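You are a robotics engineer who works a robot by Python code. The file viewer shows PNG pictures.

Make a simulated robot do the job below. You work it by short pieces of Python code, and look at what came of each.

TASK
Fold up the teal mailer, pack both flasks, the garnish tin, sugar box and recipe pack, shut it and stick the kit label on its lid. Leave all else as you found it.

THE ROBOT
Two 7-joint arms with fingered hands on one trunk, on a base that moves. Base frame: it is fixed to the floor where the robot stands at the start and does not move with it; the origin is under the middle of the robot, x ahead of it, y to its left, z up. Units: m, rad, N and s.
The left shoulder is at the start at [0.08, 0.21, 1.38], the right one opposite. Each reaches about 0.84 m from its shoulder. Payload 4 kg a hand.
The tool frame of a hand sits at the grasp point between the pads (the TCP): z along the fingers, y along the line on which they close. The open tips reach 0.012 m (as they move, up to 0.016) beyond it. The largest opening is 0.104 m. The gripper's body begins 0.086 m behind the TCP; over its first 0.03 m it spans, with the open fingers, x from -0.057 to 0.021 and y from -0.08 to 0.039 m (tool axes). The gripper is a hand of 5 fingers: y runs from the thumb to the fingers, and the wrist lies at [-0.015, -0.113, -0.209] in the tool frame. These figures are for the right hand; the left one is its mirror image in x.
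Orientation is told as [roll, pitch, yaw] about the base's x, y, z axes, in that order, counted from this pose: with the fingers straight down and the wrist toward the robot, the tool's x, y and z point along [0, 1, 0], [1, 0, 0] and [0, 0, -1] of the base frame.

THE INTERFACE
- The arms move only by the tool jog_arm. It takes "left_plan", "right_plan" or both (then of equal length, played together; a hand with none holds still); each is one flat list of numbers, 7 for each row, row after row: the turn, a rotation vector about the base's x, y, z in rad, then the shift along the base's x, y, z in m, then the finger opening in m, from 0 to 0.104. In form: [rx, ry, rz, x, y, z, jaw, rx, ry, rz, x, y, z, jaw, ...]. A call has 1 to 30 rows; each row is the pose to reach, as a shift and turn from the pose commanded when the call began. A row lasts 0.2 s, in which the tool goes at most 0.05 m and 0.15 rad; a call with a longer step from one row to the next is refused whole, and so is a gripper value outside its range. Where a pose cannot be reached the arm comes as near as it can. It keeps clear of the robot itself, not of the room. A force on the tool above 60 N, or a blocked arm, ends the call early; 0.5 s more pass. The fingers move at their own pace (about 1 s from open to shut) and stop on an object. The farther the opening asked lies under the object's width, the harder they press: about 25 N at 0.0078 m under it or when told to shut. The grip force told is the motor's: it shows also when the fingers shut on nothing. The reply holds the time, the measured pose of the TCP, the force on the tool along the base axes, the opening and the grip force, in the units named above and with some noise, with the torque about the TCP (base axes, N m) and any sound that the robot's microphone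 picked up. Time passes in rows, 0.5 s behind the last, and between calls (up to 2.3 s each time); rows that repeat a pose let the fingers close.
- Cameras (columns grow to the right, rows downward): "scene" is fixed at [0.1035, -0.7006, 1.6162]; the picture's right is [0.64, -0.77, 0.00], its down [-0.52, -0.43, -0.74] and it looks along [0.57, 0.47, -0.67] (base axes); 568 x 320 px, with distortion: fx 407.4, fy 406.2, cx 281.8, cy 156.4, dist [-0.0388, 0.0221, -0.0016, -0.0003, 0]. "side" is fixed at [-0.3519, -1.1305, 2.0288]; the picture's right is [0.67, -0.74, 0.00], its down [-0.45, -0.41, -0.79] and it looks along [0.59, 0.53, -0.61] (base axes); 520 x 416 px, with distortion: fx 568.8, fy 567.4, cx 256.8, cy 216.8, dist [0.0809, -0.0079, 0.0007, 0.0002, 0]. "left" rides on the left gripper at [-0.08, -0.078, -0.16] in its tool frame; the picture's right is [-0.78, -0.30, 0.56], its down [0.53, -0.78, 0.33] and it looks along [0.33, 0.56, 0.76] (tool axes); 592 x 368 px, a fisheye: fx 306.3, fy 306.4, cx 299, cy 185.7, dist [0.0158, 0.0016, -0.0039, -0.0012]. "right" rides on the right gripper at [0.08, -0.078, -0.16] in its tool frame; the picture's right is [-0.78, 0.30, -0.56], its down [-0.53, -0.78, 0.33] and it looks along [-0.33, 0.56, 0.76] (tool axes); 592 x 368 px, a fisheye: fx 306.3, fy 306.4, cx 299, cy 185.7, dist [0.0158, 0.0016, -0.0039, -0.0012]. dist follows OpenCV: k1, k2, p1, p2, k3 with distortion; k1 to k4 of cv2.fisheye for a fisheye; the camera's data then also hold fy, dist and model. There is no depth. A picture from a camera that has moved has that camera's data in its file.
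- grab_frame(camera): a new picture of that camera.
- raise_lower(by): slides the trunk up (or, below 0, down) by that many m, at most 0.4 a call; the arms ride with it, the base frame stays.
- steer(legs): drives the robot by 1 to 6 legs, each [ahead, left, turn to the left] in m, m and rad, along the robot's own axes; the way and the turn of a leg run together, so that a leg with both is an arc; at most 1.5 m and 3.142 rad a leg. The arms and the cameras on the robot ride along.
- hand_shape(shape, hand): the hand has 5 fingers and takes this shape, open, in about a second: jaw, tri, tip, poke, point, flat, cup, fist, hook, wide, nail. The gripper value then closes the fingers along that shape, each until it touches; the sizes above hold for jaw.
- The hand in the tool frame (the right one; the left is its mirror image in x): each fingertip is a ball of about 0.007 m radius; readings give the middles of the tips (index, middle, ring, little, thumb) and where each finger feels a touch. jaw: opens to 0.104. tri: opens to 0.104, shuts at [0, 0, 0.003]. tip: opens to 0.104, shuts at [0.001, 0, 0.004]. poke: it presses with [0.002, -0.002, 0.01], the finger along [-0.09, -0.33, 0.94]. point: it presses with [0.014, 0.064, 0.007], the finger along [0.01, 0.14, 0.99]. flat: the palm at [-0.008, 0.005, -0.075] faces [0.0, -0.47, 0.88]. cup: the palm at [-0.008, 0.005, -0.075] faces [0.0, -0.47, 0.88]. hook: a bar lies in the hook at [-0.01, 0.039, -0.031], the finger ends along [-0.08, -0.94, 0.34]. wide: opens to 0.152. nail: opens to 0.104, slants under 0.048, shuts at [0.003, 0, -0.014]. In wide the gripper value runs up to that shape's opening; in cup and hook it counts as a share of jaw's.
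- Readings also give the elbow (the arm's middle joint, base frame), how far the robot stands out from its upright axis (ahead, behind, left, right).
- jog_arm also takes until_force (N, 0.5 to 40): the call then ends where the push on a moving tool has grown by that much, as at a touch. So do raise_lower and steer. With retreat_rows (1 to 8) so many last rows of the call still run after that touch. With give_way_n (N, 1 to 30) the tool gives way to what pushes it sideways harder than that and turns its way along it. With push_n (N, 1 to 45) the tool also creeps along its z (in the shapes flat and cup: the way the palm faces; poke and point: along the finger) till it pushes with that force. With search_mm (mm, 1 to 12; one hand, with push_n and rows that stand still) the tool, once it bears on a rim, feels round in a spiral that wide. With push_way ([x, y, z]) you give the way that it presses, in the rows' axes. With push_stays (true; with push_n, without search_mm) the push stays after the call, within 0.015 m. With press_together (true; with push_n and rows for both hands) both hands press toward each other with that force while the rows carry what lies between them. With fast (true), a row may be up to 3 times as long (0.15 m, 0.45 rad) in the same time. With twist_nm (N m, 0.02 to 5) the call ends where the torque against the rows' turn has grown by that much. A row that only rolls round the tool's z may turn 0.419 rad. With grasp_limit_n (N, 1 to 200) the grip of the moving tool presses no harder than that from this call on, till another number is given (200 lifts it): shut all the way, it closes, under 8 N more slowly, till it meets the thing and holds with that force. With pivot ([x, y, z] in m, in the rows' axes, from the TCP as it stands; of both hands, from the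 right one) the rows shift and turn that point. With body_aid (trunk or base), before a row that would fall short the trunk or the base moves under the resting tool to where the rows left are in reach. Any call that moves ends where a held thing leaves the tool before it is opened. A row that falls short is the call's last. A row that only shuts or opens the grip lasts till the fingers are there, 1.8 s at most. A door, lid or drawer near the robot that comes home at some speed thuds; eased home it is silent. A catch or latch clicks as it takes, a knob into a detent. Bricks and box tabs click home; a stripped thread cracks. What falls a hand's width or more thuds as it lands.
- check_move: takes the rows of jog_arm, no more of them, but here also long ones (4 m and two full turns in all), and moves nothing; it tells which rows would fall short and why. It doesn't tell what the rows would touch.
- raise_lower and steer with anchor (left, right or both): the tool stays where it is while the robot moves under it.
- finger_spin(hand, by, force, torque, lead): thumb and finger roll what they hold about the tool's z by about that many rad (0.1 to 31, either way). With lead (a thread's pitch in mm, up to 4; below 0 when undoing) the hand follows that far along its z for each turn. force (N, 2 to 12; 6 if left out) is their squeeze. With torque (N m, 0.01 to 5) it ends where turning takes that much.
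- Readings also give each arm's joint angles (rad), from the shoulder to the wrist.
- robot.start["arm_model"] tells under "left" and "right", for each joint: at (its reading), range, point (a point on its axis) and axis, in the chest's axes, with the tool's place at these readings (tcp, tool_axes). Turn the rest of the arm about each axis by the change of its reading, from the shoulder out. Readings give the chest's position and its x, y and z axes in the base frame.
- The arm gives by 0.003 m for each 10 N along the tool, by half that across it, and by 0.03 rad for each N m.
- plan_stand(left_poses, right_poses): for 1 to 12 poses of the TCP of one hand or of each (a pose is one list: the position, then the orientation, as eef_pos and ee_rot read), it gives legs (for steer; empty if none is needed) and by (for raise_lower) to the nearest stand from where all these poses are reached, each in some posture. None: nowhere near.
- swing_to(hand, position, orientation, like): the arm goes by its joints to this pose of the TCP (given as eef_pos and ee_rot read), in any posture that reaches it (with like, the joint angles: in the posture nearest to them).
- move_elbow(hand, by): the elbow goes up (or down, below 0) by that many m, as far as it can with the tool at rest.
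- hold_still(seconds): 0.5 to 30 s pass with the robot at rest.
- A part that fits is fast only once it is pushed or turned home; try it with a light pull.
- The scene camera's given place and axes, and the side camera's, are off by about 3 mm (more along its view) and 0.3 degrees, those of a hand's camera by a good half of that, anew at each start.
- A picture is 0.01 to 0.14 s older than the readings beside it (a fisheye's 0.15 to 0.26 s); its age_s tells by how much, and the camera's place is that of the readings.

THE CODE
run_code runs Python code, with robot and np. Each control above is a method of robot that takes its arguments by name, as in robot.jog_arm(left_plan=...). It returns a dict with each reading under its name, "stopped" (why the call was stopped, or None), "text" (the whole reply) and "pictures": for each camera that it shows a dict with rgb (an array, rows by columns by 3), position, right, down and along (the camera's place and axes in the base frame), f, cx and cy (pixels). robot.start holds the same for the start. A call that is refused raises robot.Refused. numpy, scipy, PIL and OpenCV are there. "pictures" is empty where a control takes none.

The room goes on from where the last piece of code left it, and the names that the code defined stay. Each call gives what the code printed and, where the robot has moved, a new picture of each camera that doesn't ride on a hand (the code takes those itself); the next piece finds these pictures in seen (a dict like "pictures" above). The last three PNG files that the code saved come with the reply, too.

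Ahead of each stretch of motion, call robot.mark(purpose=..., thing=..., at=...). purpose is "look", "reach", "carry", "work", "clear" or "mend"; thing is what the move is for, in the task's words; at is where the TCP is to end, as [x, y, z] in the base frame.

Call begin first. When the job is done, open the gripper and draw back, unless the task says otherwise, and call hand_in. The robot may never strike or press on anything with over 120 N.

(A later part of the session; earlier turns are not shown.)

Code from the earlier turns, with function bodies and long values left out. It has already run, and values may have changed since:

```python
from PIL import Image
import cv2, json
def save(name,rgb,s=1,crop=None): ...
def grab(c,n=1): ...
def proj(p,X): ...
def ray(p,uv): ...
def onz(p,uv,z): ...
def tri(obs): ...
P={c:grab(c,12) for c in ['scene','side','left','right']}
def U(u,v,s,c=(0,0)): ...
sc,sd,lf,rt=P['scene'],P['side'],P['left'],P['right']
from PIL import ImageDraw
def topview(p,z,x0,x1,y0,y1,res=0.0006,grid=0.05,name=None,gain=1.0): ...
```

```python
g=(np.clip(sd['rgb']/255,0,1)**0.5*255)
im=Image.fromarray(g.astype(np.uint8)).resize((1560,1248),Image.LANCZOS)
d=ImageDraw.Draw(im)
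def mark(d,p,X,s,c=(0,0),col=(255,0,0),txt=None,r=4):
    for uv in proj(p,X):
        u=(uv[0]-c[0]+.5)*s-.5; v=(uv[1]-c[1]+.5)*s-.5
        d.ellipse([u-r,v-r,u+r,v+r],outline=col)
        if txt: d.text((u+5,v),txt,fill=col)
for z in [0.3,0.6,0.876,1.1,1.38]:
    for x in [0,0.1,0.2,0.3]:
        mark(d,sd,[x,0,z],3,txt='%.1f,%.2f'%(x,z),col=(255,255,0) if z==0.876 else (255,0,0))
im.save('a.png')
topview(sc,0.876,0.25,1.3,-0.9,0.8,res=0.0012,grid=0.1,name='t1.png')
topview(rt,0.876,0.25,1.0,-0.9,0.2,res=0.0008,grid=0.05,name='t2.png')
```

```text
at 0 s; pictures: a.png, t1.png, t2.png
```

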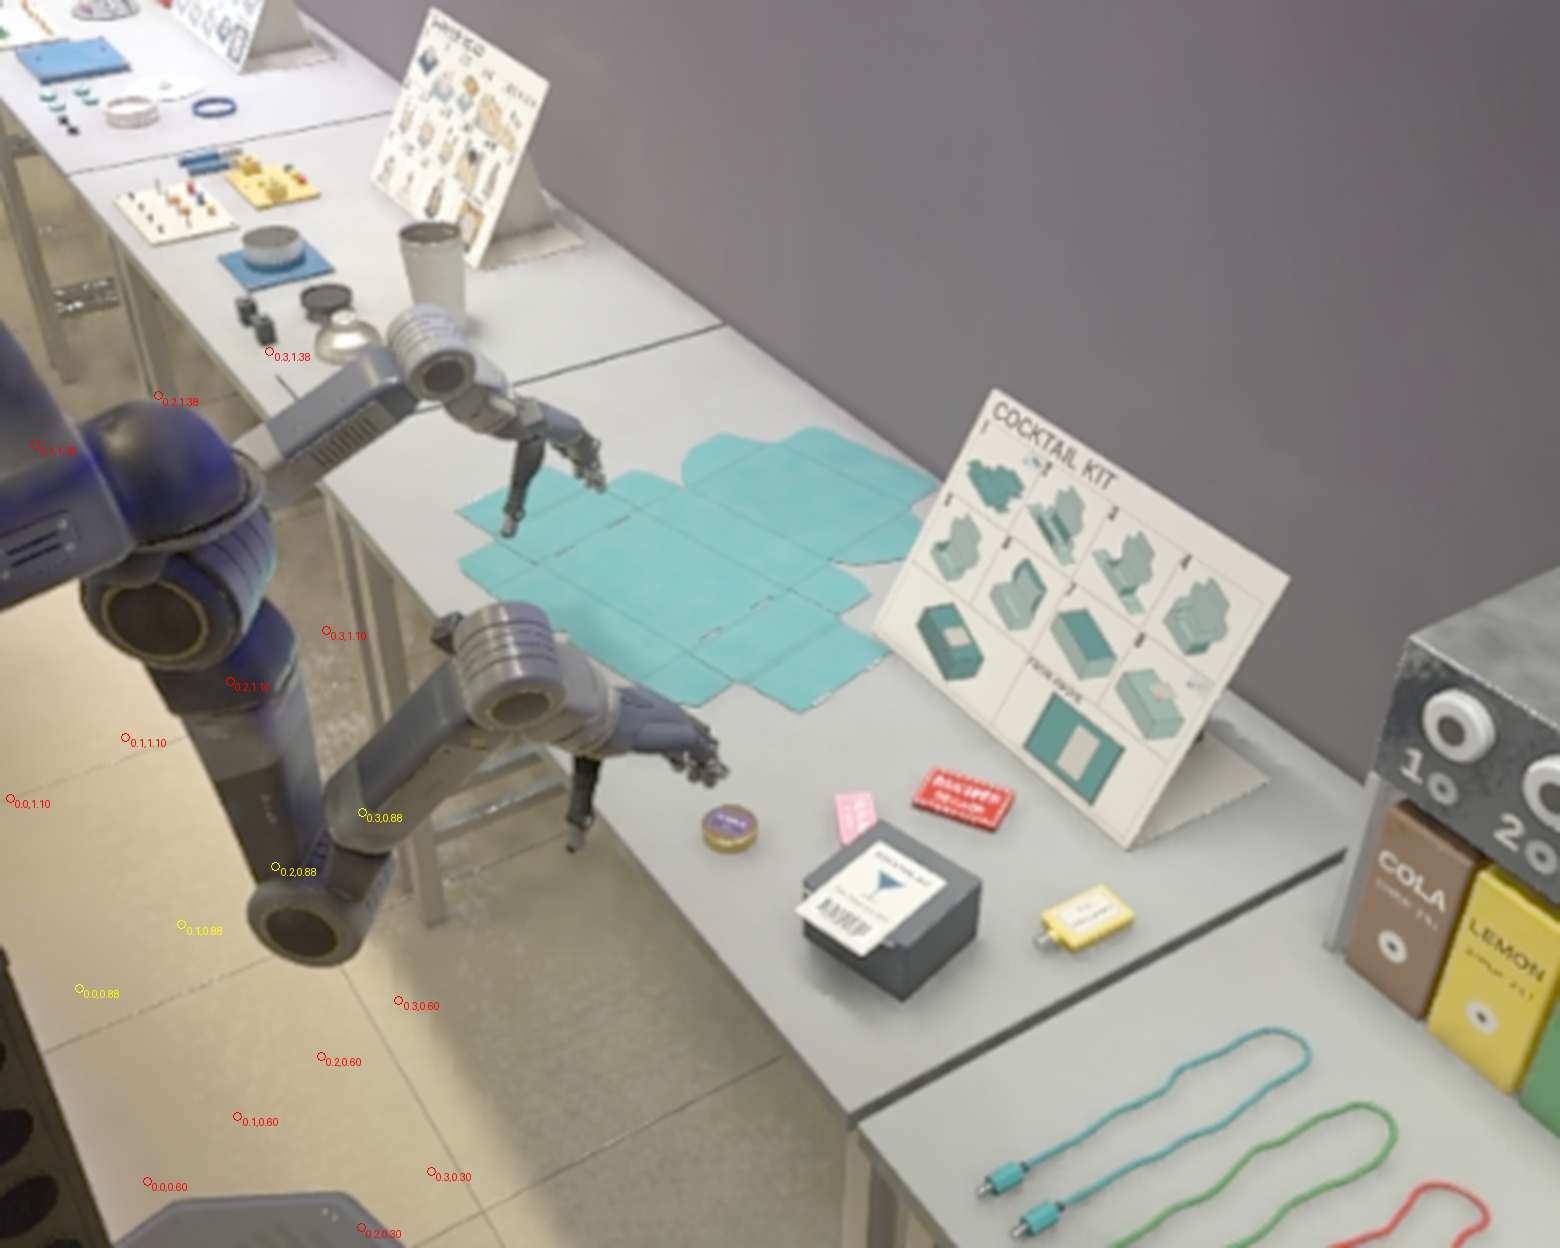

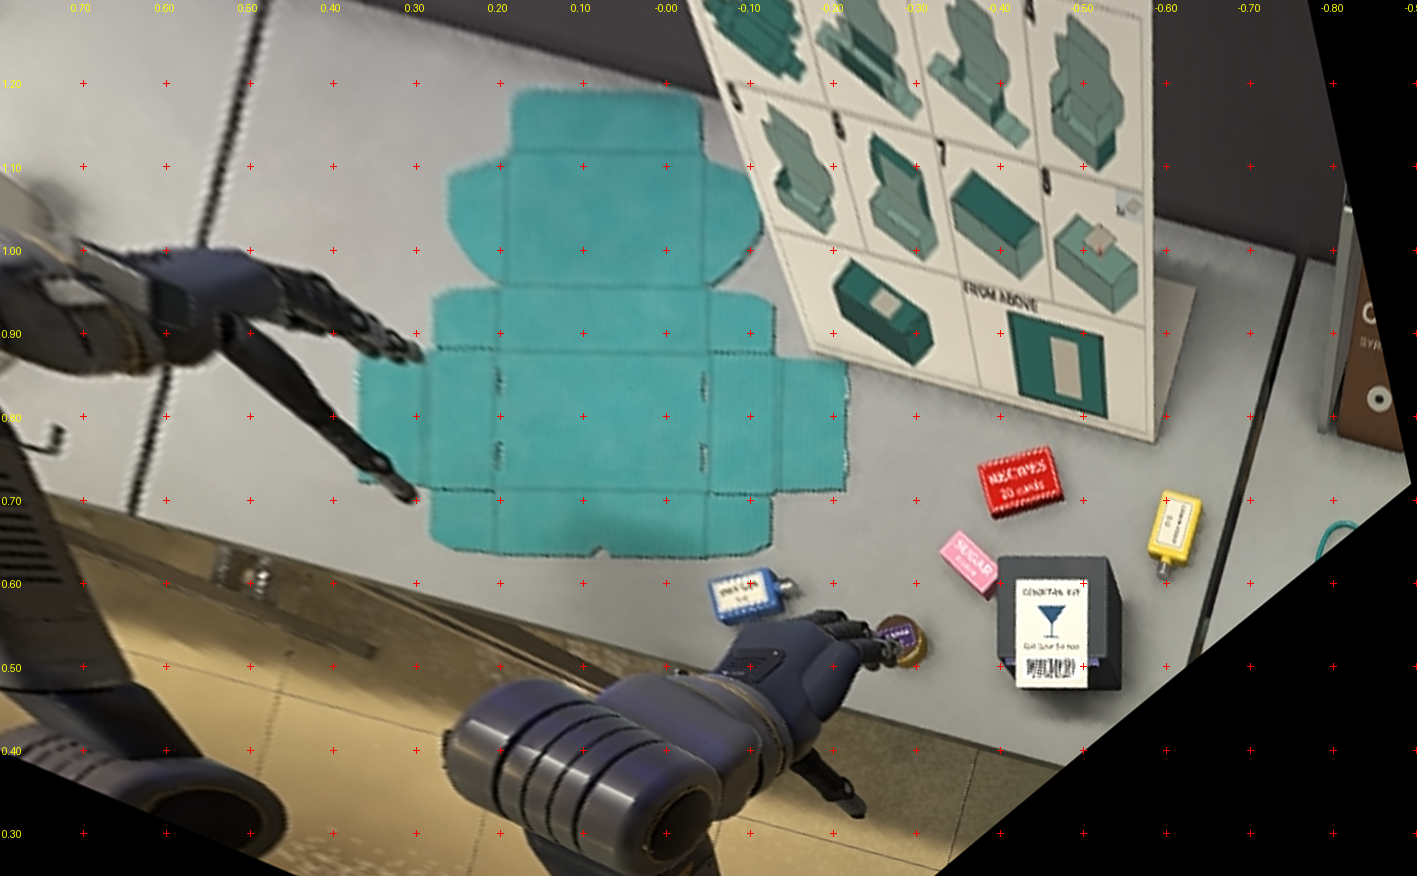

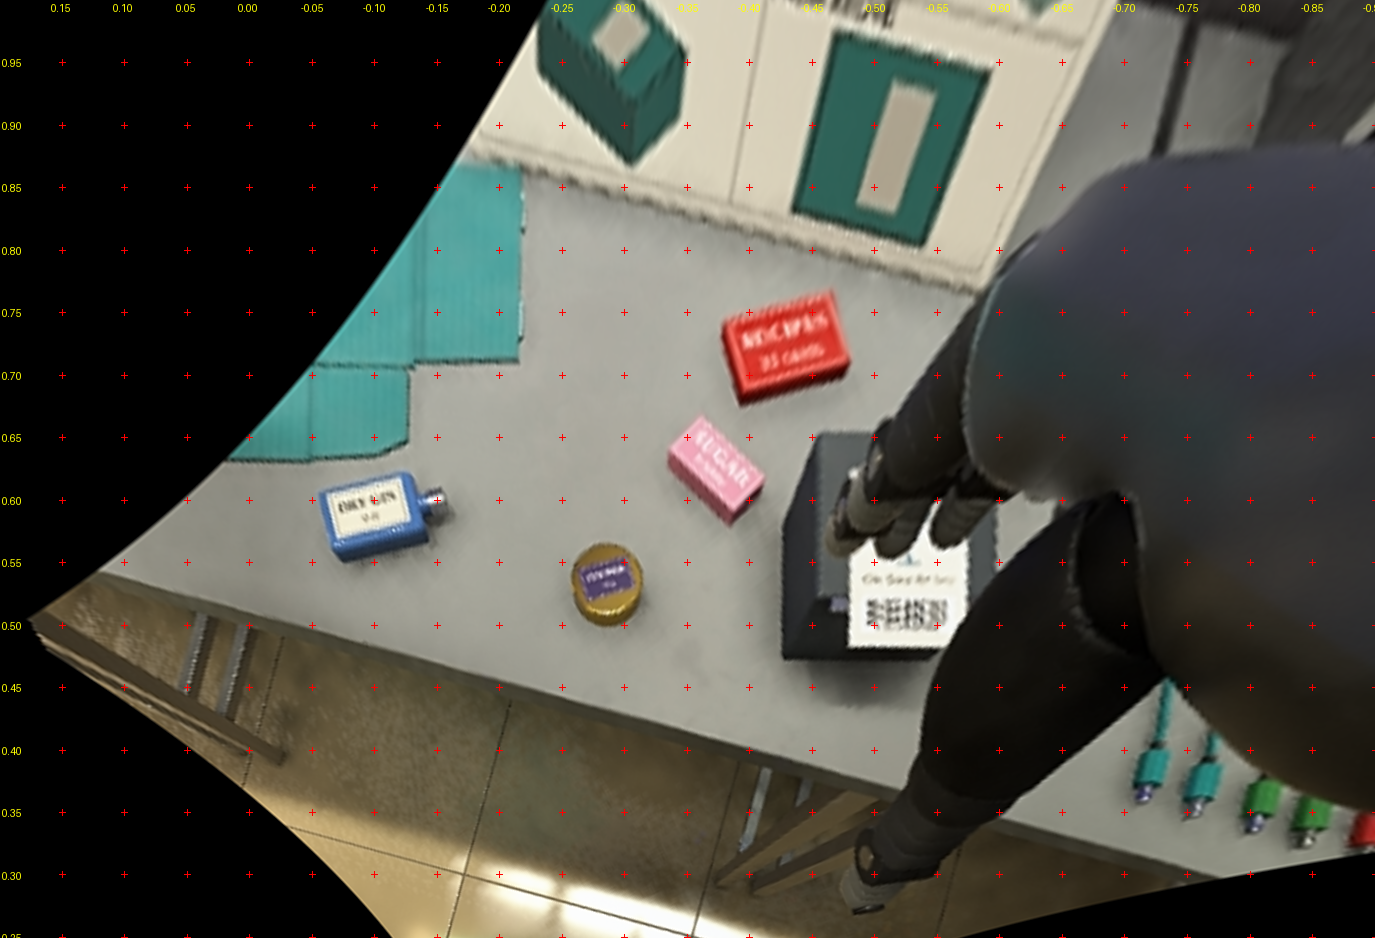

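```python
from scipy.spatial.transform import Rotation as Rot, Slerp
from scipy.optimize import least_squares
R0=np.array([[0,1,0],[1,0,0],[0,0,-1.]])
def RPY(r,p,y): return Rot.from_euler('xyz',[r,p,y]).as_matrix()@R0
def toRPY(R): return Rot.from_matrix(R@R0.T).as_euler('xyz')
def rv(v): return Rot.from_rotvec(np.array(v,float)).as_matrix()
D=np.pi/180
AM=robot.start['arm_model']
def fk(h,q):
    m=AM[h]; R=np.eye(3); t=np.zeros(3); pts=[]; axs=[]
    for i in range(7):
        p=np.array(m['point'][i]); a=np.array(m['axis'][i])
        pts.append(R@p+t); axs.append(R@a)
        Ri=rv(a*(q[i]-m['at'][i]))
        t=R@(p-Ri@p)+t; R=R@Ri
    return R@np.array(m['tcp'])+t, R@np.array(m['tool_axes']).T, pts, axs
def ik(h,pos,R,stand,q0=None,w=0.003):
    # stand: x,y,heading,chest z
    C=rv([0,0,stand[2]]); o=np.array([stand[0]+0.0033,stand[1],stand[3]])
    p=C.T@(np.array(pos)-o); Rt=C.T@R
    rg=np.array(AM[h]['range'])
    if q0 is None: q0=np.array([0,0.4,0,1.6,0,-1.2,0.])
    q0=np.clip(q0,rg[:,0]+1e-3,rg[:,1]-1e-3)
    def f(q):
        a,B,_,_=fk(h,q)
        return np.r_[a-p,0.2*Rot.from_matrix(B@Rt.T).as_rotvec(),w*(q-q0)]
    s=least_squares(f,q0,bounds=(rg[:,0],rg[:,1]),xtol=1e-5,ftol=1e-6)
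    a,B,pts,_=fk(h,s.x)
    return s.x,np.linalg.norm(s.fun[:3]),np.linalg.norm(s.fun[3:6])/0.2,C@pts[3]+o
S=robot.start
for h in ['left','right']:
    a,B,pts,_=fk(h,S[h+'_joint angles'])
    print(h,a+np.array(S['chest position']),toRPY(B),np.linalg.norm(pts[3]-pts[1]),np.linalg.norm(pts[5]-pts[3]), B.T@(pts[5]-a))
poses=[('left',[0.79,0.275,0.885],(0,0,-1.57)),('right',[0.63,0.125,0.88],(0,0,0)),('right',[0.76,0.125,0.94],(0,0,0)),
('right',[1.045,0.03,0.88],(0,0.15,0)),('right',[0.82,0.03,1.1],(0,0,0)),('right',[0.77,-0.09,0.88],(0,0,1.57)),('right',[0.77,0.07,1.03],(0,0,1.57)),('right',[0.77,0.1,0.91],(0,0,1.57)),('left',[0.77,0.44,0.88],(0,0,-1.57))]
for st in [(0.33,0.175,0,1.38),(0.38,0.175,0,1.38),(0.38,0.175,0,1.44),(0.42,0.175,0,1.44)]:
    print(st)
    for h,p,o in poses:
        q,e,er,el=ik(h,p,RPY(*o),st); print(h,p,o,q.round(2),round(e,3),round(er,3),el.round(2))
```

```text
left [0.5908 0.0199 1.0964] [-0.0002 -0.0032  0.0003] 0.30063017147202237 0.300652507376642 [ 0.015  -0.1135 -0.2092]
right [ 0.3148 -0.3788  1.1206] [-0.0009 -0.0033  0.001 ] 0.30061571674797627 0.3006896239814853 [-0.0151 -0.1135 -0.2093]
(0.33, 0.175, 0, 1.38)
left [0.79, 0.275, 0.885] (0, 0, -1.57) [ 0.05  0.38 -0.07  1.12  0.67 -1.51 -1.6 ] 0.0 0.001 [0.5  0.39 1.09]
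right [0.63, 0.125, 0.88] (0, 0, 0) [-0.19 -0.42 -0.47  1.8  -0.65 -0.94  0.84] 0.0 0.001 [ 0.28 -0.07  1.11]
right [0.76, 0.125, 0.94] (0, 0, 0) [-0.28  0.01 -0.27  1.72 -0.34 -1.19  0.59] 0.0 0.0 [ 0.4  -0.04  1.08]
right [1.045, 0.03, 0.88] (0, 0.15, 0) [-0.09  1.07 -0.04  0.03 -0.04 -0.57  0.15] 0.014 0.051 [ 0.66 -0.01  1.22]
right [0.82, 0.03, 1.1] (0, 0, 0) [-0.11  0.37 -0.06  1.93 -0.08 -1.67  0.14] 0.0 0.0 [ 0.5  -0.03  1.09]
right [0.77, -0.09, 0.88] (0, 0, 1.57) [ 0.41  0.44  0.02  1.02  0.58 -1.74 -1.98] 0.0 0.001 [ 0.51 -0.08  1.1 ]
right [0.77, 0.07, 1.03] (0, 0, 1.57) [ 0.1   0.43 -0.1   1.55  0.73 -1.89 -1.3 ] 0.0 0.0 [ 0.52 -0.05  1.1 ]
right [0.77, 0.1, 0.91] (0, 0, 1.57) [ 0.02  0.32 -0.1   1.28  0.68 -1.55 -1.49] 0.0 0.001 [ 0.49 -0.04  1.09]
left [0.77, 0.44, 0.88] (0, 0, -1.57) [ 0.41  0.44  0.02  1.03  0.58 -1.74 -1.98] 0.0 0.001 [0.51 0.43 1.1 ]
(0.38, 0.175, 0, 1.38)
left [0.79, 0.275, 0.885] (0, 0, -1.57) [ 0.06  0.21 -0.06  1.33  0.66 -1.55 -1.58] 0.0 0.001 [0.5  0.39 1.08]
right [0.63, 0.125, 0.88] (0, 0, 0) [-0.2  -0.58 -0.52  1.85 -0.8  -0.9   0.95] 0.0 0.001 [ 0.29 -0.08  1.14]
right [0.76, 0.125, 0.94] (0, 0, 0) [-0.26 -0.14 -0.35  1.85 -0.42 -1.19  0.65] 0.0 0.0 [ 0.4  -0.06  1.09]
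right [1.045, 0.03, 0.88] (0, 0.15, 0) [-0.09  0.85 -0.02  0.44 -0.05 -0.8   0.14] 0.0 0.001 [ 0.67 -0.01  1.17]
right [0.82, 0.03, 1.1] (0, 0, 0) [-0.12  0.24 -0.08  2.11 -0.1  -1.71  0.16] 0.0 0.0 [ 0.51 -0.03  1.08]
right [0.77, -0.09, 0.88] (0, 0, 1.57) [ 0.43  0.29  0.07  1.23  0.56 -1.81 -2.01] 0.0 0.001 [ 0.52 -0.06  1.09]
right [0.77, 0.07, 1.03] (0, 0, 1.57) [ 0.1   0.29 -0.08  1.75  0.73 -1.94 -1.28] 0.0 0.0 [ 0.53 -0.04  1.09]
right [0.77, 0.1, 0.91] (0, 0, 1.57) [ 0.01  0.16 -0.08  1.48  0.66 -1.57 -1.47] 0.0 0.001 [ 0.49 -0.04  1.08]
left [0.77, 0.44, 0.88] (0, 0, -1.57) [ 0.42  0.28  0.07  1.23  0.56 -1.81 -2.01] 0.0 0.001 [0.52 0.41 1.09]
(0.38, 0.175, 0, 1.44)
left [0.79, 0.275, 0.885] (0, 0, -1.57) [ 0.05  0.23 -0.05  1.11  0.67 -1.39 -1.71] 0.0 0.001 [0.51 0.39 1.14]
right [0.63, 0.125, 0.88] (0, 0, 0) [-0.16 -0.53 -0.5   1.63 -0.88 -0.74  1.08] 0.0 0.001 [ 0.3  -0.07  1.19]
right [0.76, 0.125, 0.94] (0, 0, 0) [-0.24 -0.17 -0.36  1.66 -0.47 -0.99  0.73] 0.0 0.001 [ 0.4  -0.06  1.15]
right [1.045, 0.03, 0.88] (0, 0.15, 0) [-0.1   0.96 -0.05  0.03 -0.05 -0.48  0.18] 0.006 0.02 [ 0.69 -0.01  1.25]
right [0.82, 0.03, 1.1] (0, 0, 0) [-0.11  0.07 -0.09  2.03 -0.11 -1.47  0.18] 0.0 0.0 [ 0.46 -0.04  1.14]
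right [0.77, -0.09, 0.88] (0, 0, 1.57) [ 0.43  0.31  0.08  1.    0.53 -1.64 -2.12] 0.0 0.001 [ 0.53 -0.06  1.15]
right [0.77, 0.07, 1.03] (0, 0, 1.57) [ 0.08  0.2  -0.06  1.63  0.68 -1.79 -1.42] 0.0 0.0 [ 0.5  -0.04  1.14]
right [0.77, 0.1, 0.91] (0, 0, 1.57) [ 0.    0.15 -0.08  1.28  0.66 -1.42 -1.6 ] 0.0 0.001 [ 0.49 -0.04  1.14]
left [0.77, 0.44, 0.88] (0, 0, -1.57) [ 0.43  0.3   0.08  1.01  0.53 -1.64 -2.12] 0.0 0.001 [0.53 0.41 1.15]
(0.42, 0.175, 0, 1.44)
left [0.79, 0.275, 0.885] (0, 0, -1.57) [ 0.03  0.09 -0.03  1.26  0.66 -1.4  -1.71] 0.0 0.001 [0.51 0.39 1.14]
right [0.63, 0.125, 0.88] (0, 0, 0) [-0.27 -0.6  -0.51  1.64 -0.99 -0.78  1.25] 0.0 0.001 [ 0.33 -0.09  1.2 ]
right [0.76, 0.125, 0.94] (0, 0, 0) [-0.21 -0.29 -0.42  1.74 -0.55 -0.97  0.78] 0.0 0.001 [ 0.4  -0.06  1.16]
right [1.045, 0.03, 0.88] (0, 0.15, 0) [-0.1   0.71 -0.02  0.46 -0.07 -0.68  0.16] 0.0 0.0 [ 0.68 -0.02  1.2 ]
right [0.82, 0.03, 1.1] (0, 0, 0) [-0.11 -0.06 -0.12  2.15 -0.14 -1.46  0.2 ] 0.0 0.0 [ 0.46 -0.04  1.14]
right [0.77, -0.09, 0.88] (0, 0, 1.57) [ 0.42  0.18  0.15  1.14  0.51 -1.69 -2.16] 0.0 0.001 [ 0.53 -0.05  1.14]
right [0.77, 0.07, 1.03] (0, 0, 1.57) [ 0.05  0.07 -0.01  1.77  0.67 -1.8  -1.43] 0.0 0.0 [ 0.5  -0.03  1.14]
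right [0.77, 0.1, 0.91] (0, 0, 1.57) [-0.03  0.02 -0.04  1.42  0.65 -1.42 -1.59] 0.0 0.001 [ 0.49 -0.04  1.14]
left [0.77, 0.44, 0.88] (0, 0, -1.57) [ 0.42  0.18  0.15  1.15  0.51 -1.69 -2.16] 0.0 0.001 [0.53 0.4  1.14]
at 0 s; pictures: none, as the robot has not moved
```

```python
P0=P
robot.mark(purpose="reach",thing="teal mailer",at=[0.98,0.19,1.095])
r=robot.steer(legs=[[0.39,0.172,0.0]])
print(r['text'])
S=r
P={c:grab(c,6) for c in ['left','right']}
save('left.png',P['left']['rgb'],2)
save('right.png',P['right']['rgb'],2)
```

```text
time_s: 3.4
left_eef_pos: [0.9845, 0.1948, 1.0942]
left_ee_rot: [0.002, 0.003, 0.004]
left_contact_force: [0.0, -0.8, -0.2]
left_wrist_torque: [0.02, 0.03, 0.0]
left_opening: 0.1037
left_grasp_force: 0.1
left_shape: jaw
left_fingertips: [[-0.0055, 0.0581, 0.0031], [0.0113, 0.0593, 0.0035], [0.0281, 0.0596, 0.0003], [0.0432, 0.0575, -0.0189], [-0.0003, -0.059, 0.0024]]
left_joint angles: [-0.325, 0.717, -0.14, 1.37, -0.18, -1.496, 0.417]
left_elbow: [0.6451, 0.327, 1.1408]
right_eef_pos: [0.7095, -0.205, 1.1194]
right_ee_rot: [0.002, 0.002, 0.003]
right_contact_force: [0.2, 0.3, 0.5]
right_wrist_torque: [0.02, 0.0, -0.02]
right_opening: 0.1034
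right_grasp_force: 0.0
right_shape: jaw
right_fingertips: [[0.0055, 0.0578, 0.0024], [-0.0102, 0.0587, 0.0037], [-0.0273, 0.0589, -0.0006], [-0.0428, 0.0566, -0.0196], [0.0006, -0.0587, 0.0018]]
right_joint angles: [0.873, 0.225, 0.129, 2.241, 0.565, -2.014, -0.641]
right_elbow: [0.5047, -0.0722, 1.0831]
trunk travel left (down, up): [-0.755, 0.085]
robot x, y, heading: [0.387, 0.1708, 0.001]
stands out: [0.668, 0.27, 0.291, 0.444]
chest position: [0.3968, 0.1718, 1.379]
chest axes: [[1.0, 0.003, -0.0025], [-0.003, 1.0, 0.0007], [0.0025, -0.0007, 1.0]]
at 3 s; pictures: scene, side, left.png, right.png
```

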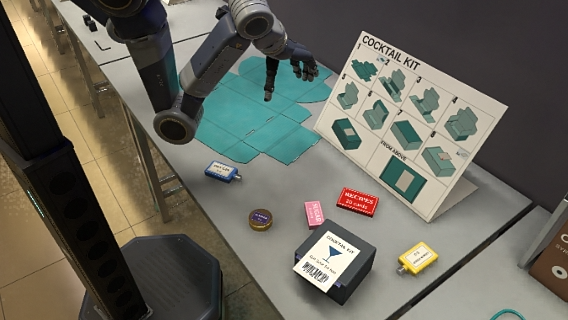

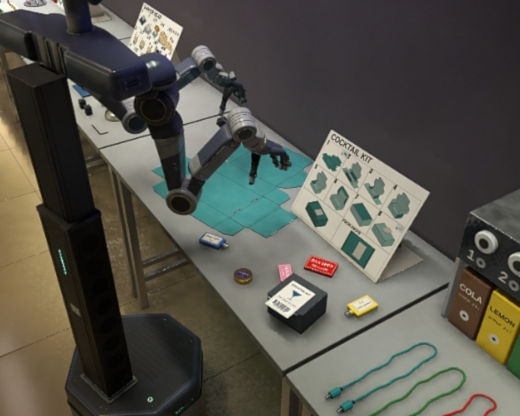

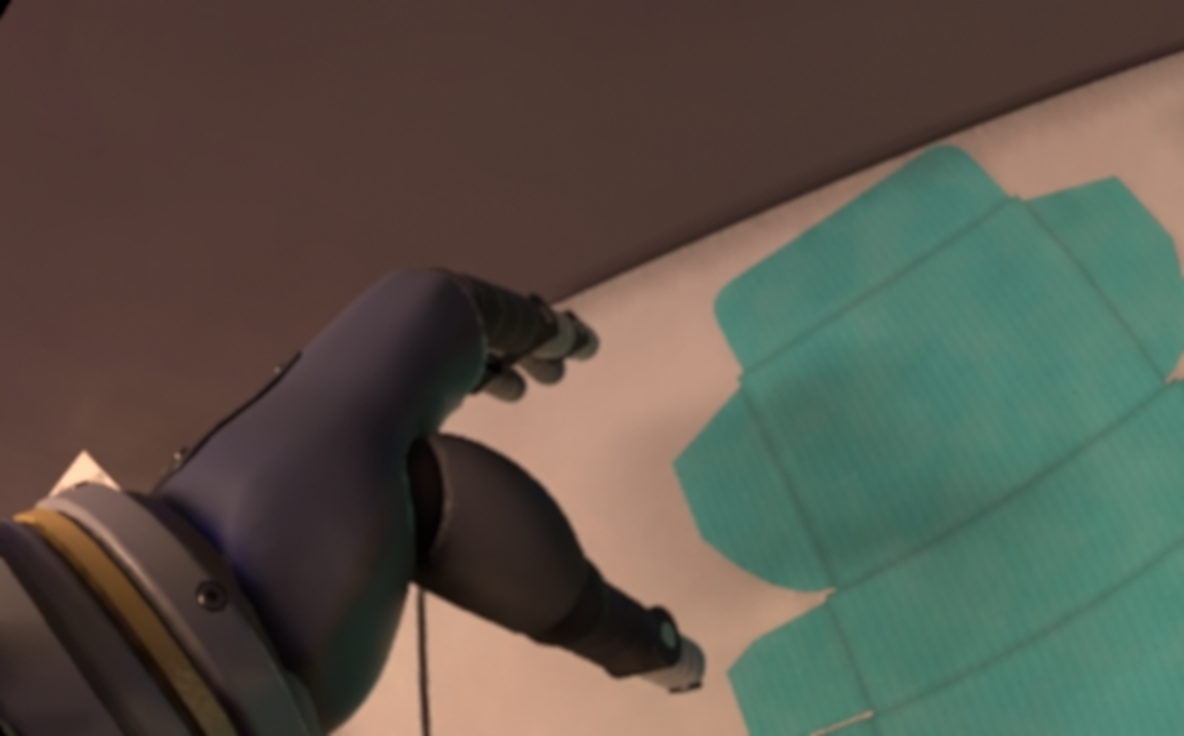

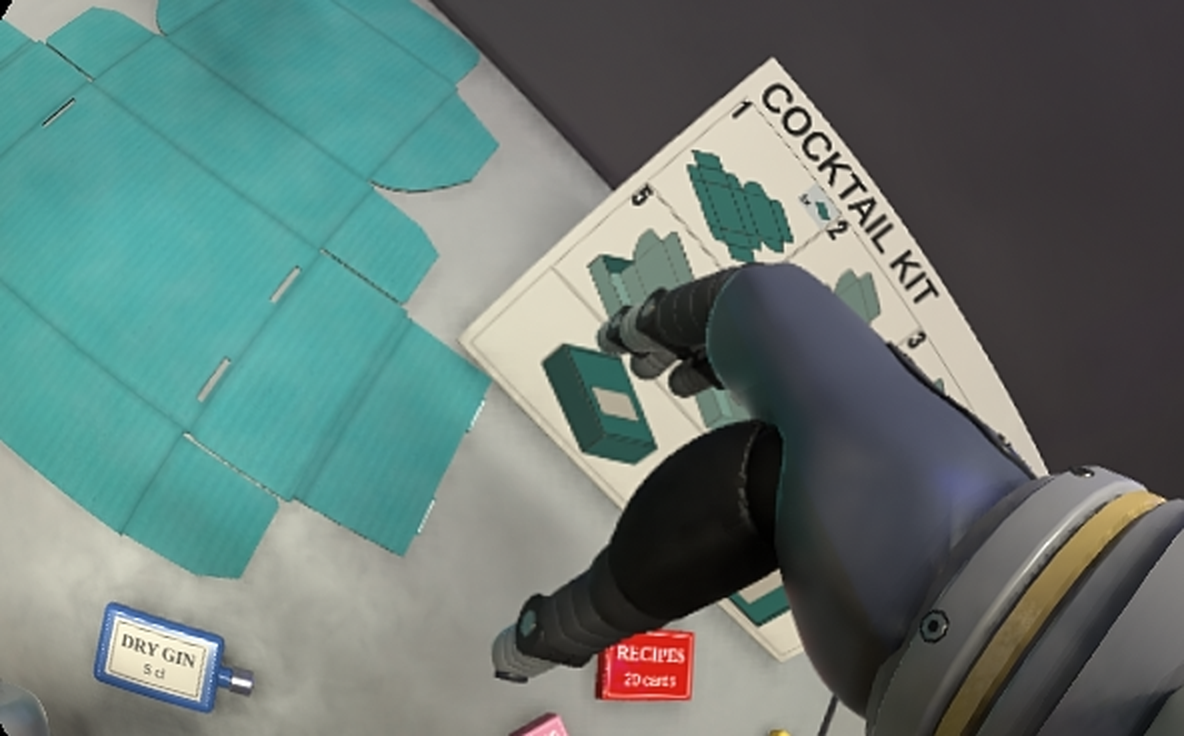

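```python
P1={c:grab(c,8) for c in ['left','right','scene','side']}
topview(P1['right'],0.877,0.6,1.22,-0.25,0.3,res=0.0004,name='t1.png')
topview(P1['left'],0.877,0.8,1.22,-0.15,0.35,res=0.0004,name='t2.png')
```

```text
at 3 s; pictures: t1.png, t2.png
```

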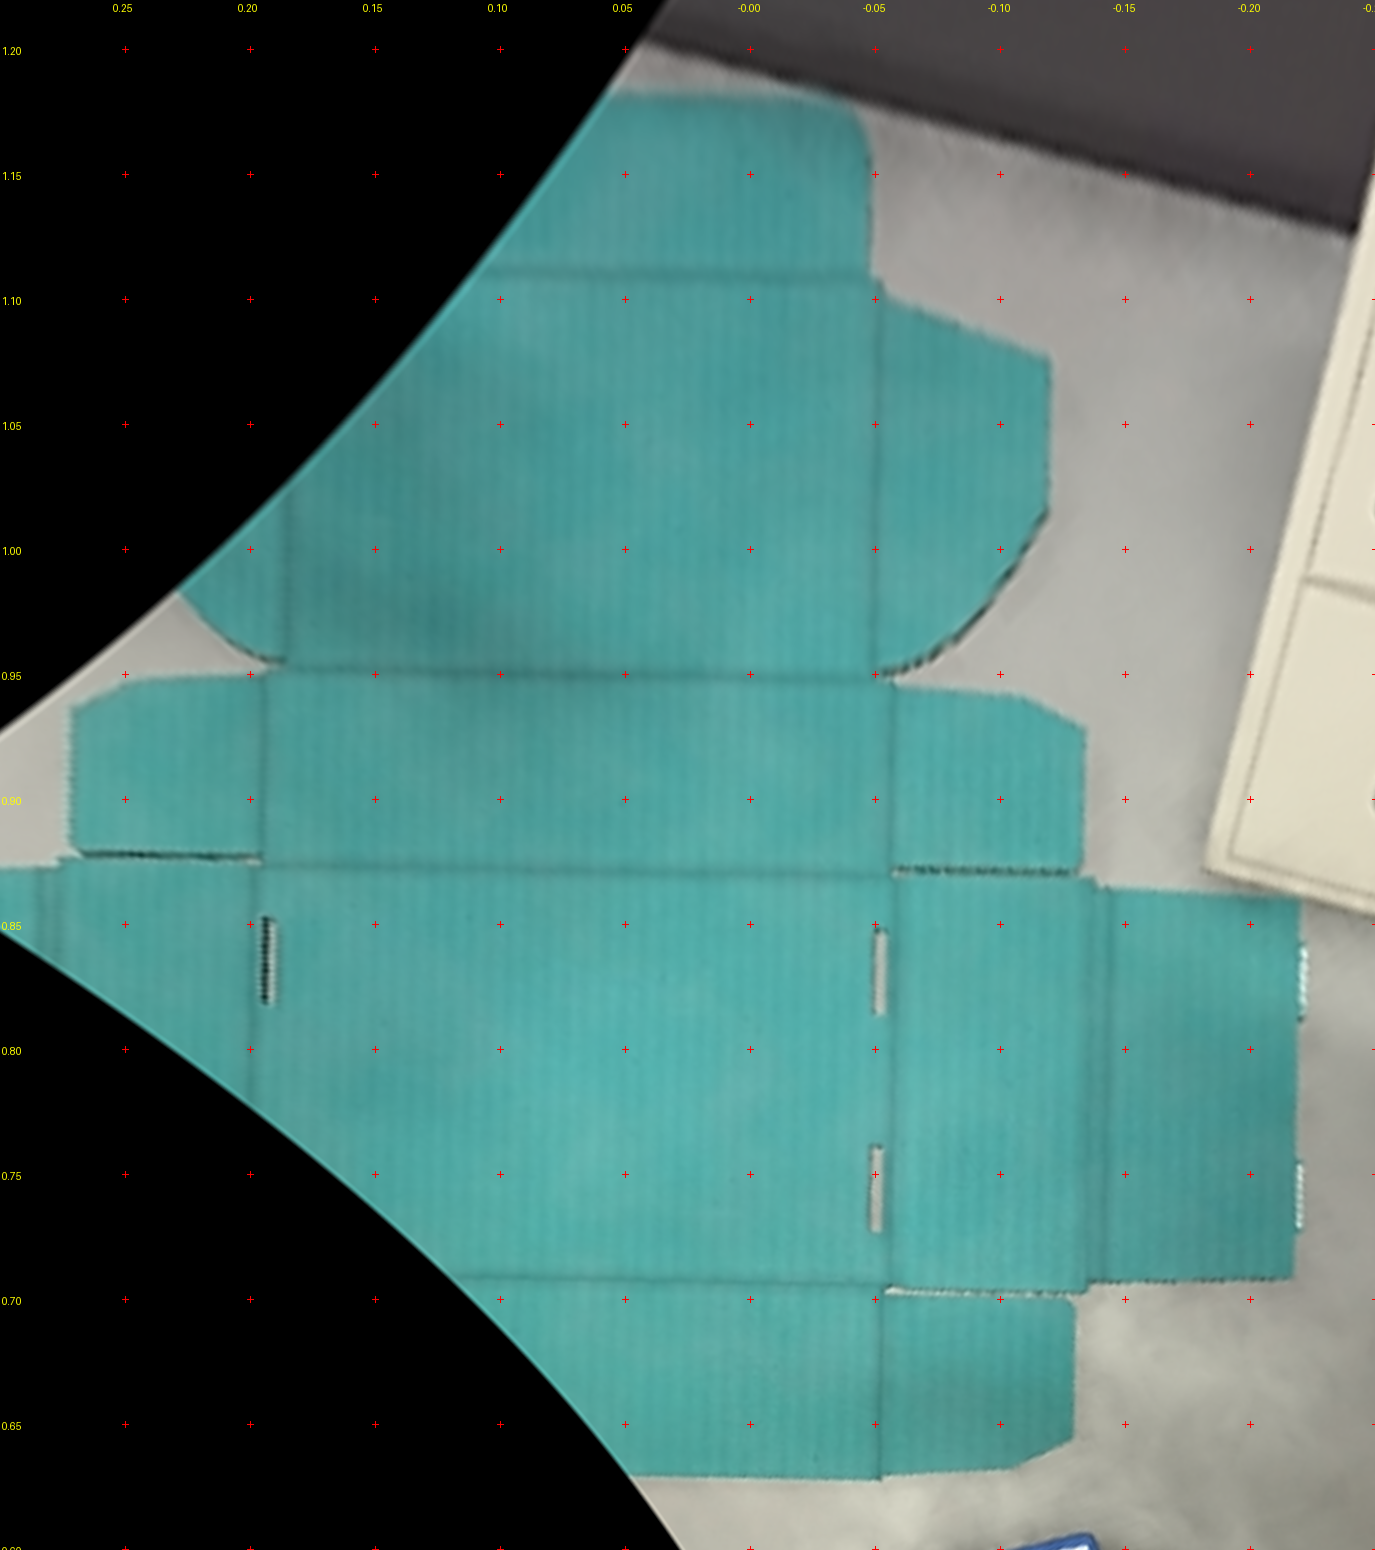

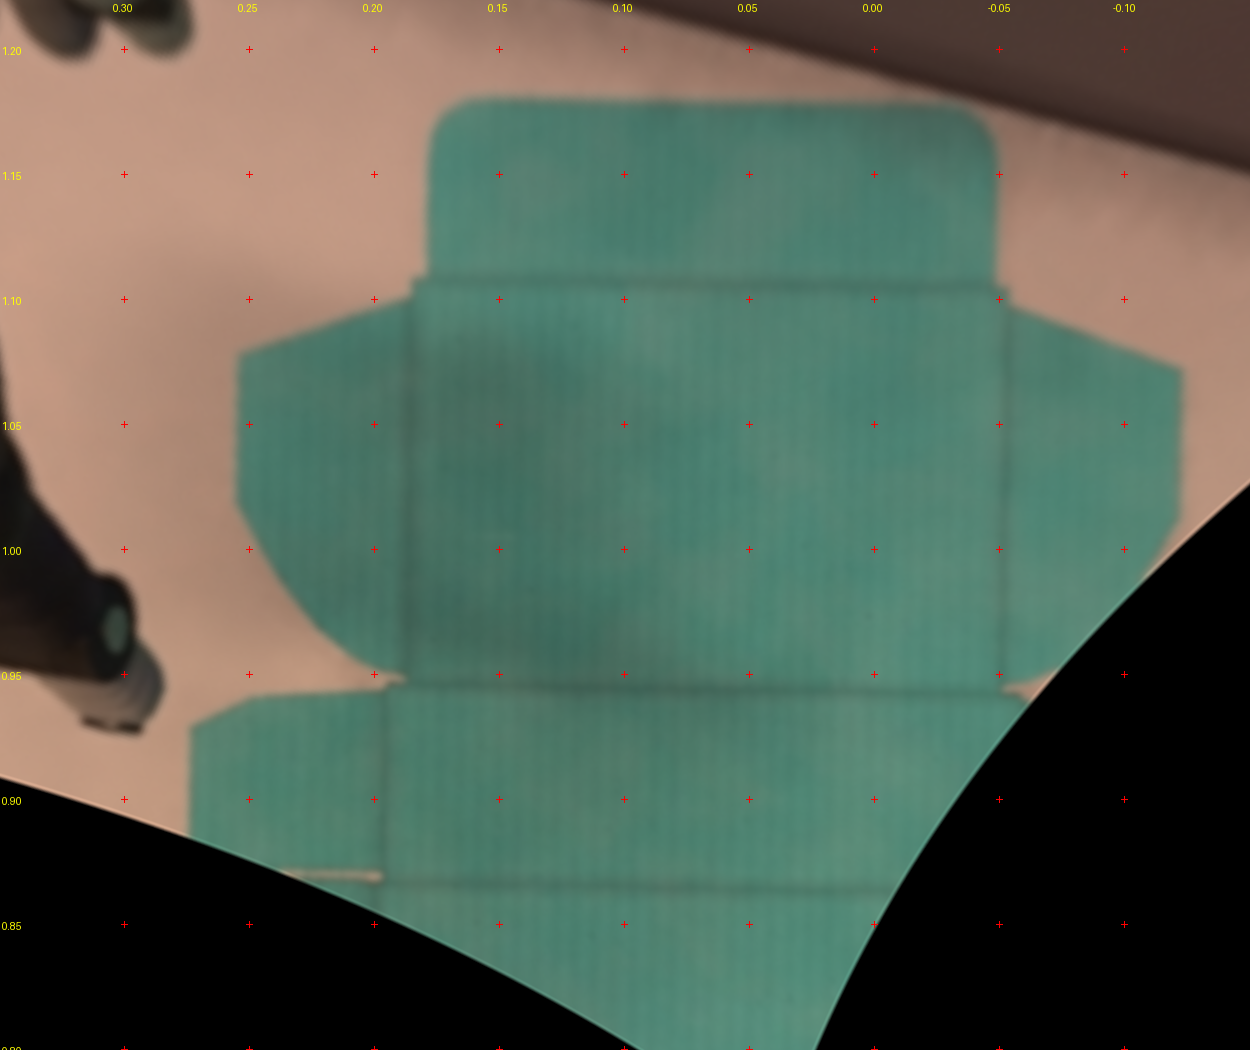

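```python
def upd(r):
    global S
    S=r; return r
def cur(h): return np.array(S[h+'_eef_pos']), RPY(*S[h+'_ee_rot'])
JAW={'left':0.104,'right':0.104}
def brief(r,hands=('left','right'),tips=False):
    print('t',r['time_s'],'stopped:',r['stopped'])
    for h in hands:
        print(' ',h,np.array(r[h+'_eef_pos']),'rot',np.array(r[h+'_ee_rot']),'F',np.array(r[h+'_contact_force']),'T',np.array(r[h+'_wrist_torque']),'op',r[h+'_opening'],'g',r[h+'_grasp_force'],'q',np.round(r[h+'_joint angles'],2))
        if tips: print('    tips',r[h+'_fingertips'])
    known=('time_s','left_eef','left_ee_','left_contact_force','left_wrist','left_open','left_grasp','left_shape','left_fingertips','left_joint','left_elbow','right_eef','right_ee_','right_contact_force','right_wrist','right_open','right_grasp','right_shape','right_fingertips','right_joint','right_elbow','trunk travel','robot x','stands out','chest')
    for l in r['text'].split('\n'):
        if l.strip() and not l.startswith(known): print('  >',l)
def seglen(a,b,vs,ws):
    return max(np.linalg.norm(b[0]-a[0])/vs,np.linalg.norm(Rot.from_matrix(b[1]@a[1].T).as_rotvec())/ws,1e-6)
def sample(path,n,vs,ws):
    L=np.cumsum([0]+[seglen(path[i],path[i+1],vs,ws) for i in range(len(path)-1)])
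    out=[]
    for k in range(1,n+1):
        s=L[-1]*k/n; i=min(np.searchsorted(L,s-1e-12)-1,len(path)-2); i=max(i,0)
        t=(s-L[i])/(L[i+1]-L[i]); a,b=path[i],path[i+1]
        out.append((a[0]+(b[0]-a[0])*t, rv(Rot.from_matrix(b[1]@a[1].T).as_rotvec()*t)@a[1], a[2]+(b[2]-a[2])*t))
    return out
def mkpath(h,wps):
    p,R=cur(h); path=[(p,R,JAW[h])]
    for w in wps:
        pp=np.array(w[0],float); RR=w[1] if len(w)>1 and w[1] is not None else path[-1][1]
        j=w[2] if len(w)>2 and w[2] is not None else path[-1][2]
        path.append((pp,RR,j))
    return path
def torows(p0,R0_,poses):
    o=[]
    for p,R,j in poses: o+=list(Rot.from_matrix(R@R0_.T).as_rotvec())+list(p-p0)+[float(np.clip(j,0,0.152))]
    return [float(x) for x in o]
def plan(left=None,right=None,vs=0.04,ws=0.13,hold=0,n=None):
    paths={h:mkpath(h,w) for h,w in (('left',left),('right',right)) if w is not None}
    if n is None: n=max(int(np.ceil(sum(seglen(p[i],p[i+1],vs,ws) for i in range(len(p)-1))-1e-6)) for p in paths.values())
    n=max(n,1)
    return paths,{h:(lambda s:s+[s[-1]]*hold)(sample(p,n,vs,ws)) for h,p in paths.items()}
def go(left=None,right=None,vs=0.04,ws=0.13,hold=0,n=None,check=False,quiet=False,**kw):
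    paths,poses=plan(left,right,vs,ws,hold,n)
    N=len(next(iter(poses.values())))
    if check:
        st=max(1,int(np.ceil(N/30)))
        idx=list(range(N-1,-1,-st))[::-1]
        r=robot.check_move(**{h+'_plan':torows(paths[h][0][0],paths[h][0][1],[poses[h][i] for i in idx]) for h in poses}); print(N,'rows:',r['text']); return r
    ref={h:paths[h][0] for h in poses}
    for a in range(0,N,30):
        r=robot.jog_arm(**{h+'_plan':torows(ref[h][0],ref[h][1],poses[h][a:a+30]) for h in poses},**kw); upd(r)
        for h in poses: ref[h]=poses[h][a:a+30][-1]; JAW[h]=ref[h][2]
        if r['stopped']: break
    if not quiet: brief(r,tuple(poses))
    return r
def shape(h,s):
    r=upd(robot.hand_shape(shape=s,hand=h)); JAW[h]=min(r[h+'_opening'],0.104) if s!='wide' else r[h+'_opening']
    if s in('jaw','tri','tip','nail'): JAW[h]=0.104
    print(s,r[h+'_opening'],r[h+'_fingertips']); return r
def tips(h,r=None):
    r=r or S
    return np.array(r[h+'_eef_pos'])+np.array(r[h+'_fingertips'])@RPY(*r[h+'_ee_rot']).T
RL=RPY(0,0,-np.pi/2)
L=[([0.812,0.17,0.95],RL),([0.812,0.17,0.90],RL)]
Rr=[([0.62,-0.06,0.97],RPY(0,0,0),0.04)]
go(L,Rr,check=True)
robot.mark(purpose="reach",thing="teal mailer",at=[0.812,0.17,0.90])
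shape('right','nail')
r=go(L,Rr); brief(r,tips=True)
P={c:grab(c,6) for c in ['left','right']}
save('left.png',P['left']['rgb'],2.5)
save('right.png',P['right']['rgb'],2.5)
```

```text
14 rows: every row is in reach
left fingertips at the last pose, as now bent (base frame): [[0.804, 0.113, 0.898], [0.821, 0.112, 0.897], [0.838, 0.111, 0.901], [0.853, 0.114, 0.92], [0.81, 0.23, 0.899]]
right fingertips at the last pose, as now bent (base frame): [[0.676, -0.053, 0.967], [0.677, -0.07, 0.966], [0.677, -0.087, 0.97], [0.675, -0.102, 0.989], [0.559, -0.059, 0.968]]
nail 0.1034 [[-0.0003, 0.058, 0.0032], [-0.0096, -0.0037, -0.0457], [-0.0254, -0.0072, -0.0528], [-0.0371, -0.0085, -0.0573], [0.0006, -0.0587, 0.0018]]
t 8.6 stopped: None
  left [0.8122 0.1703 0.9025] rot [-0.006 -0.003 -1.569] F [-0.6  0.7  0.2] T [0.   0.01 0.02] op 0.1037 g 0.0 q [-0.09  0.3  -0.25  1.28  0.7  -1.38 -1.3 ]
  right [ 0.6196 -0.0596  0.969 ] rot [0.    0.002 0.003] F [-0.2  0.8 -0.5] T [ 0.    0.   -0.02] op 0.0414 g 0.0 q [ 1.23 -0.92 -0.09  2.3   0.56 -1.18 -1.34]
  > left joints allow a turn about the tool's z of: [2.094, -4.014]
  > right joints allow a turn about the tool's z of: [0.349, 0.0]
t 8.6 stopped: None
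  left [0.8122 0.1703 0.9025] rot [-0.006 -0.003 -1.569] F [-0.6  0.7  0.2] T [0.   0.01 0.02] op 0.1037 g 0.0 q [-0.09  0.3  -0.25  1.28  0.7  -1.38 -1.3 ]
    tips [[-0.0055, 0.0581, 0.0031], [0.0113, 0.0593, 0.0035], [0.0281, 0.0596, 0.0003], [0.0432, 0.0575, -0.0189], [-0.0003, -0.059, 0.0024]]
  right [ 0.6196 -0.0596  0.969 ] rot [0.    0.002 0.003] F [-0.2  0.8 -0.5] T [ 0.    0.   -0.02] op 0.0414 g 0.0 q [ 1.23 -0.92 -0.09  2.3   0.56 -1.18 -1.34]
    tips [[0.001, 0.0279, -0.014], [-0.0085, -0.004, -0.0465], [-0.0251, -0.0071, -0.0559], [-0.0358, -0.0089, -0.062], [0.0013, -0.0287, -0.0155]]
  > left joints allow a turn about the tool's z of: [2.094, -4.014]
  > right joints allow a turn about the tool's z of: [0.349, 0.0]
at 9 s; pictures: scene, side, left.png, right.png
```

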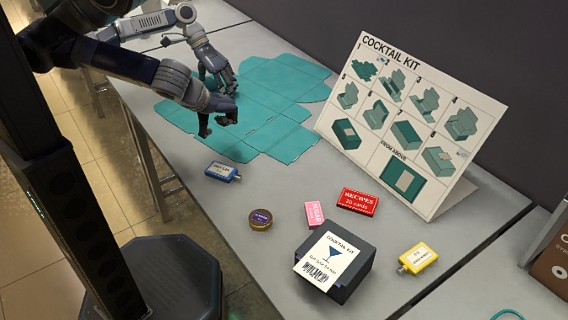

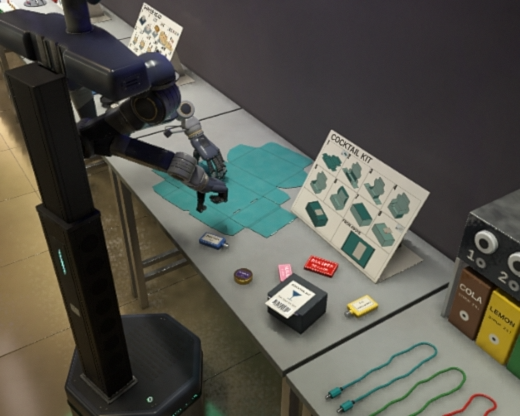

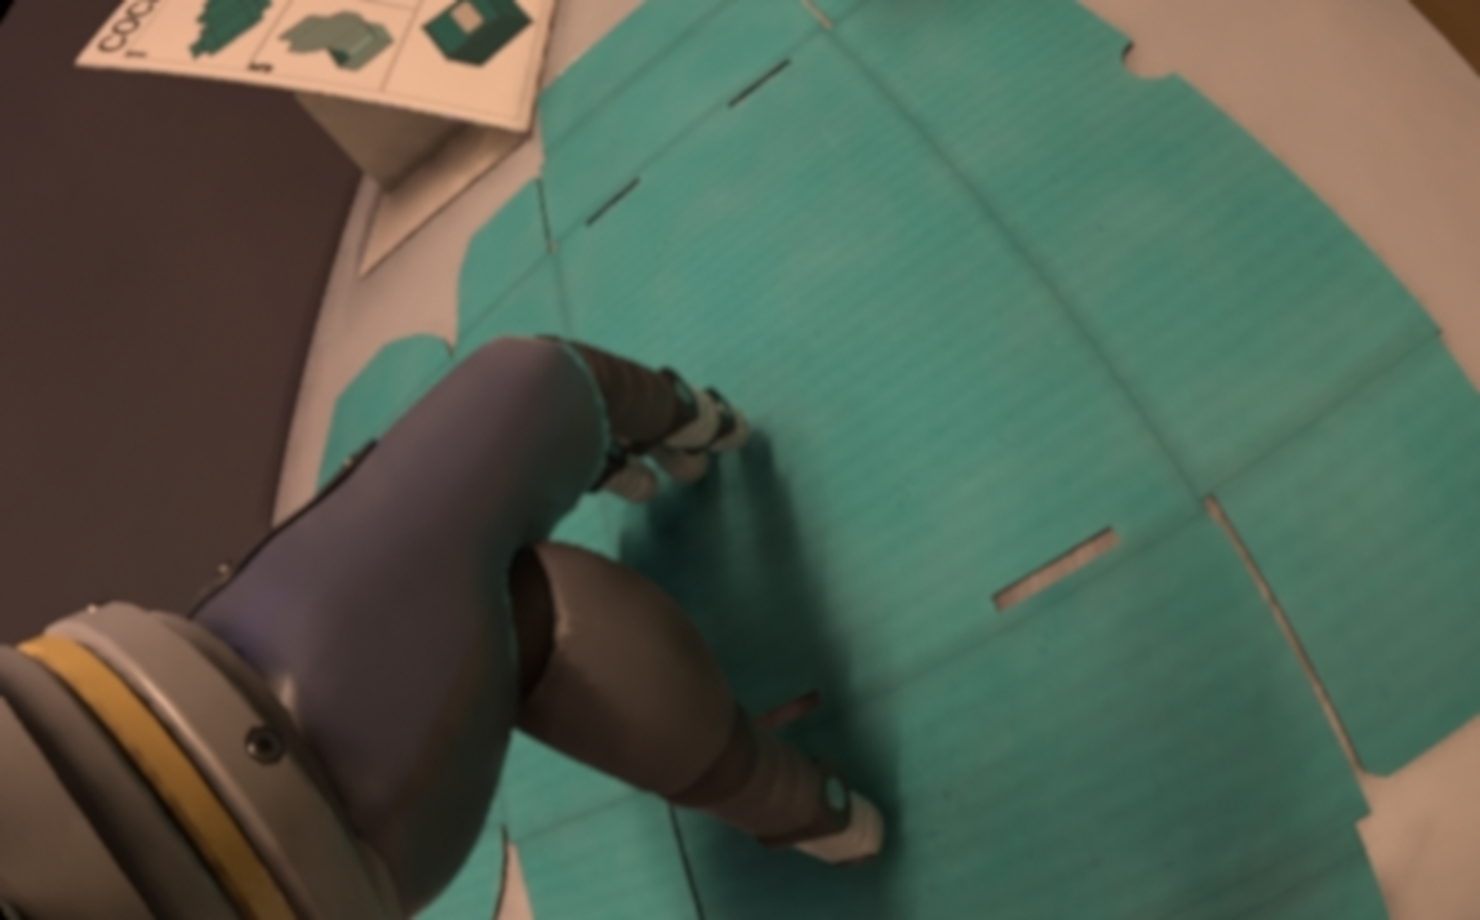

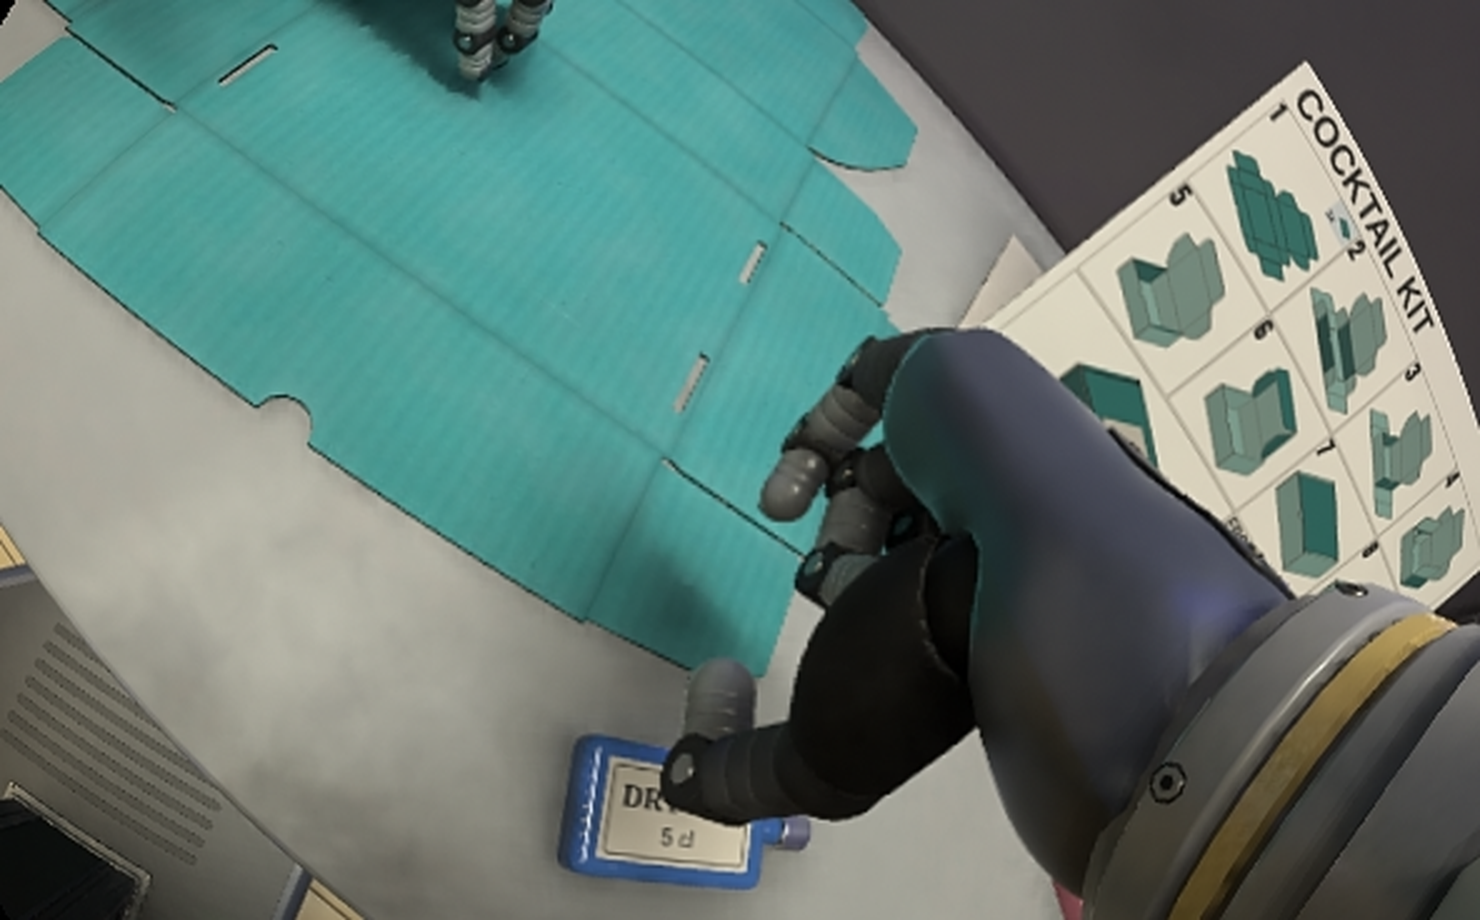

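```python
P={c:grab(c,10) for c in ['left','right','scene','side']}
def crop(p,box,s,gam=1.0):
    a=(np.clip(np.asarray(p['rgb'])/255,0,1)**gam*255).astype(np.uint8)
    im=Image.fromarray(a).crop(box); return im.resize((int(im.width*s),int(im.height*s)),Image.BICUBIC)
def hcat(ims):
    W=sum(i.width for i in ims);H=max(i.height for i in ims);o=Image.new('RGB',(W,H));x=0
    for i in ims:o.paste(i,(x,0));x+=i.width
    return o
hcat([crop(P1['right'],(235,285,295,350),12,0.6),crop(P['right'],(255,250,320,335),10,0.6)]).save('a.png')
hcat([crop(P['scene'],(180,40,260,150),9,0.6),crop(P['side'],(170,130,245,225),9,0.6)]).save('b.png')
hcat([crop(P['right'],(290,125,380,255),7,0.6),crop(P['right'],(170,0,230,50),12,0.6)]).save('c.png')
```

```text
at 9 s; pictures: a.png, b.png, c.png
```

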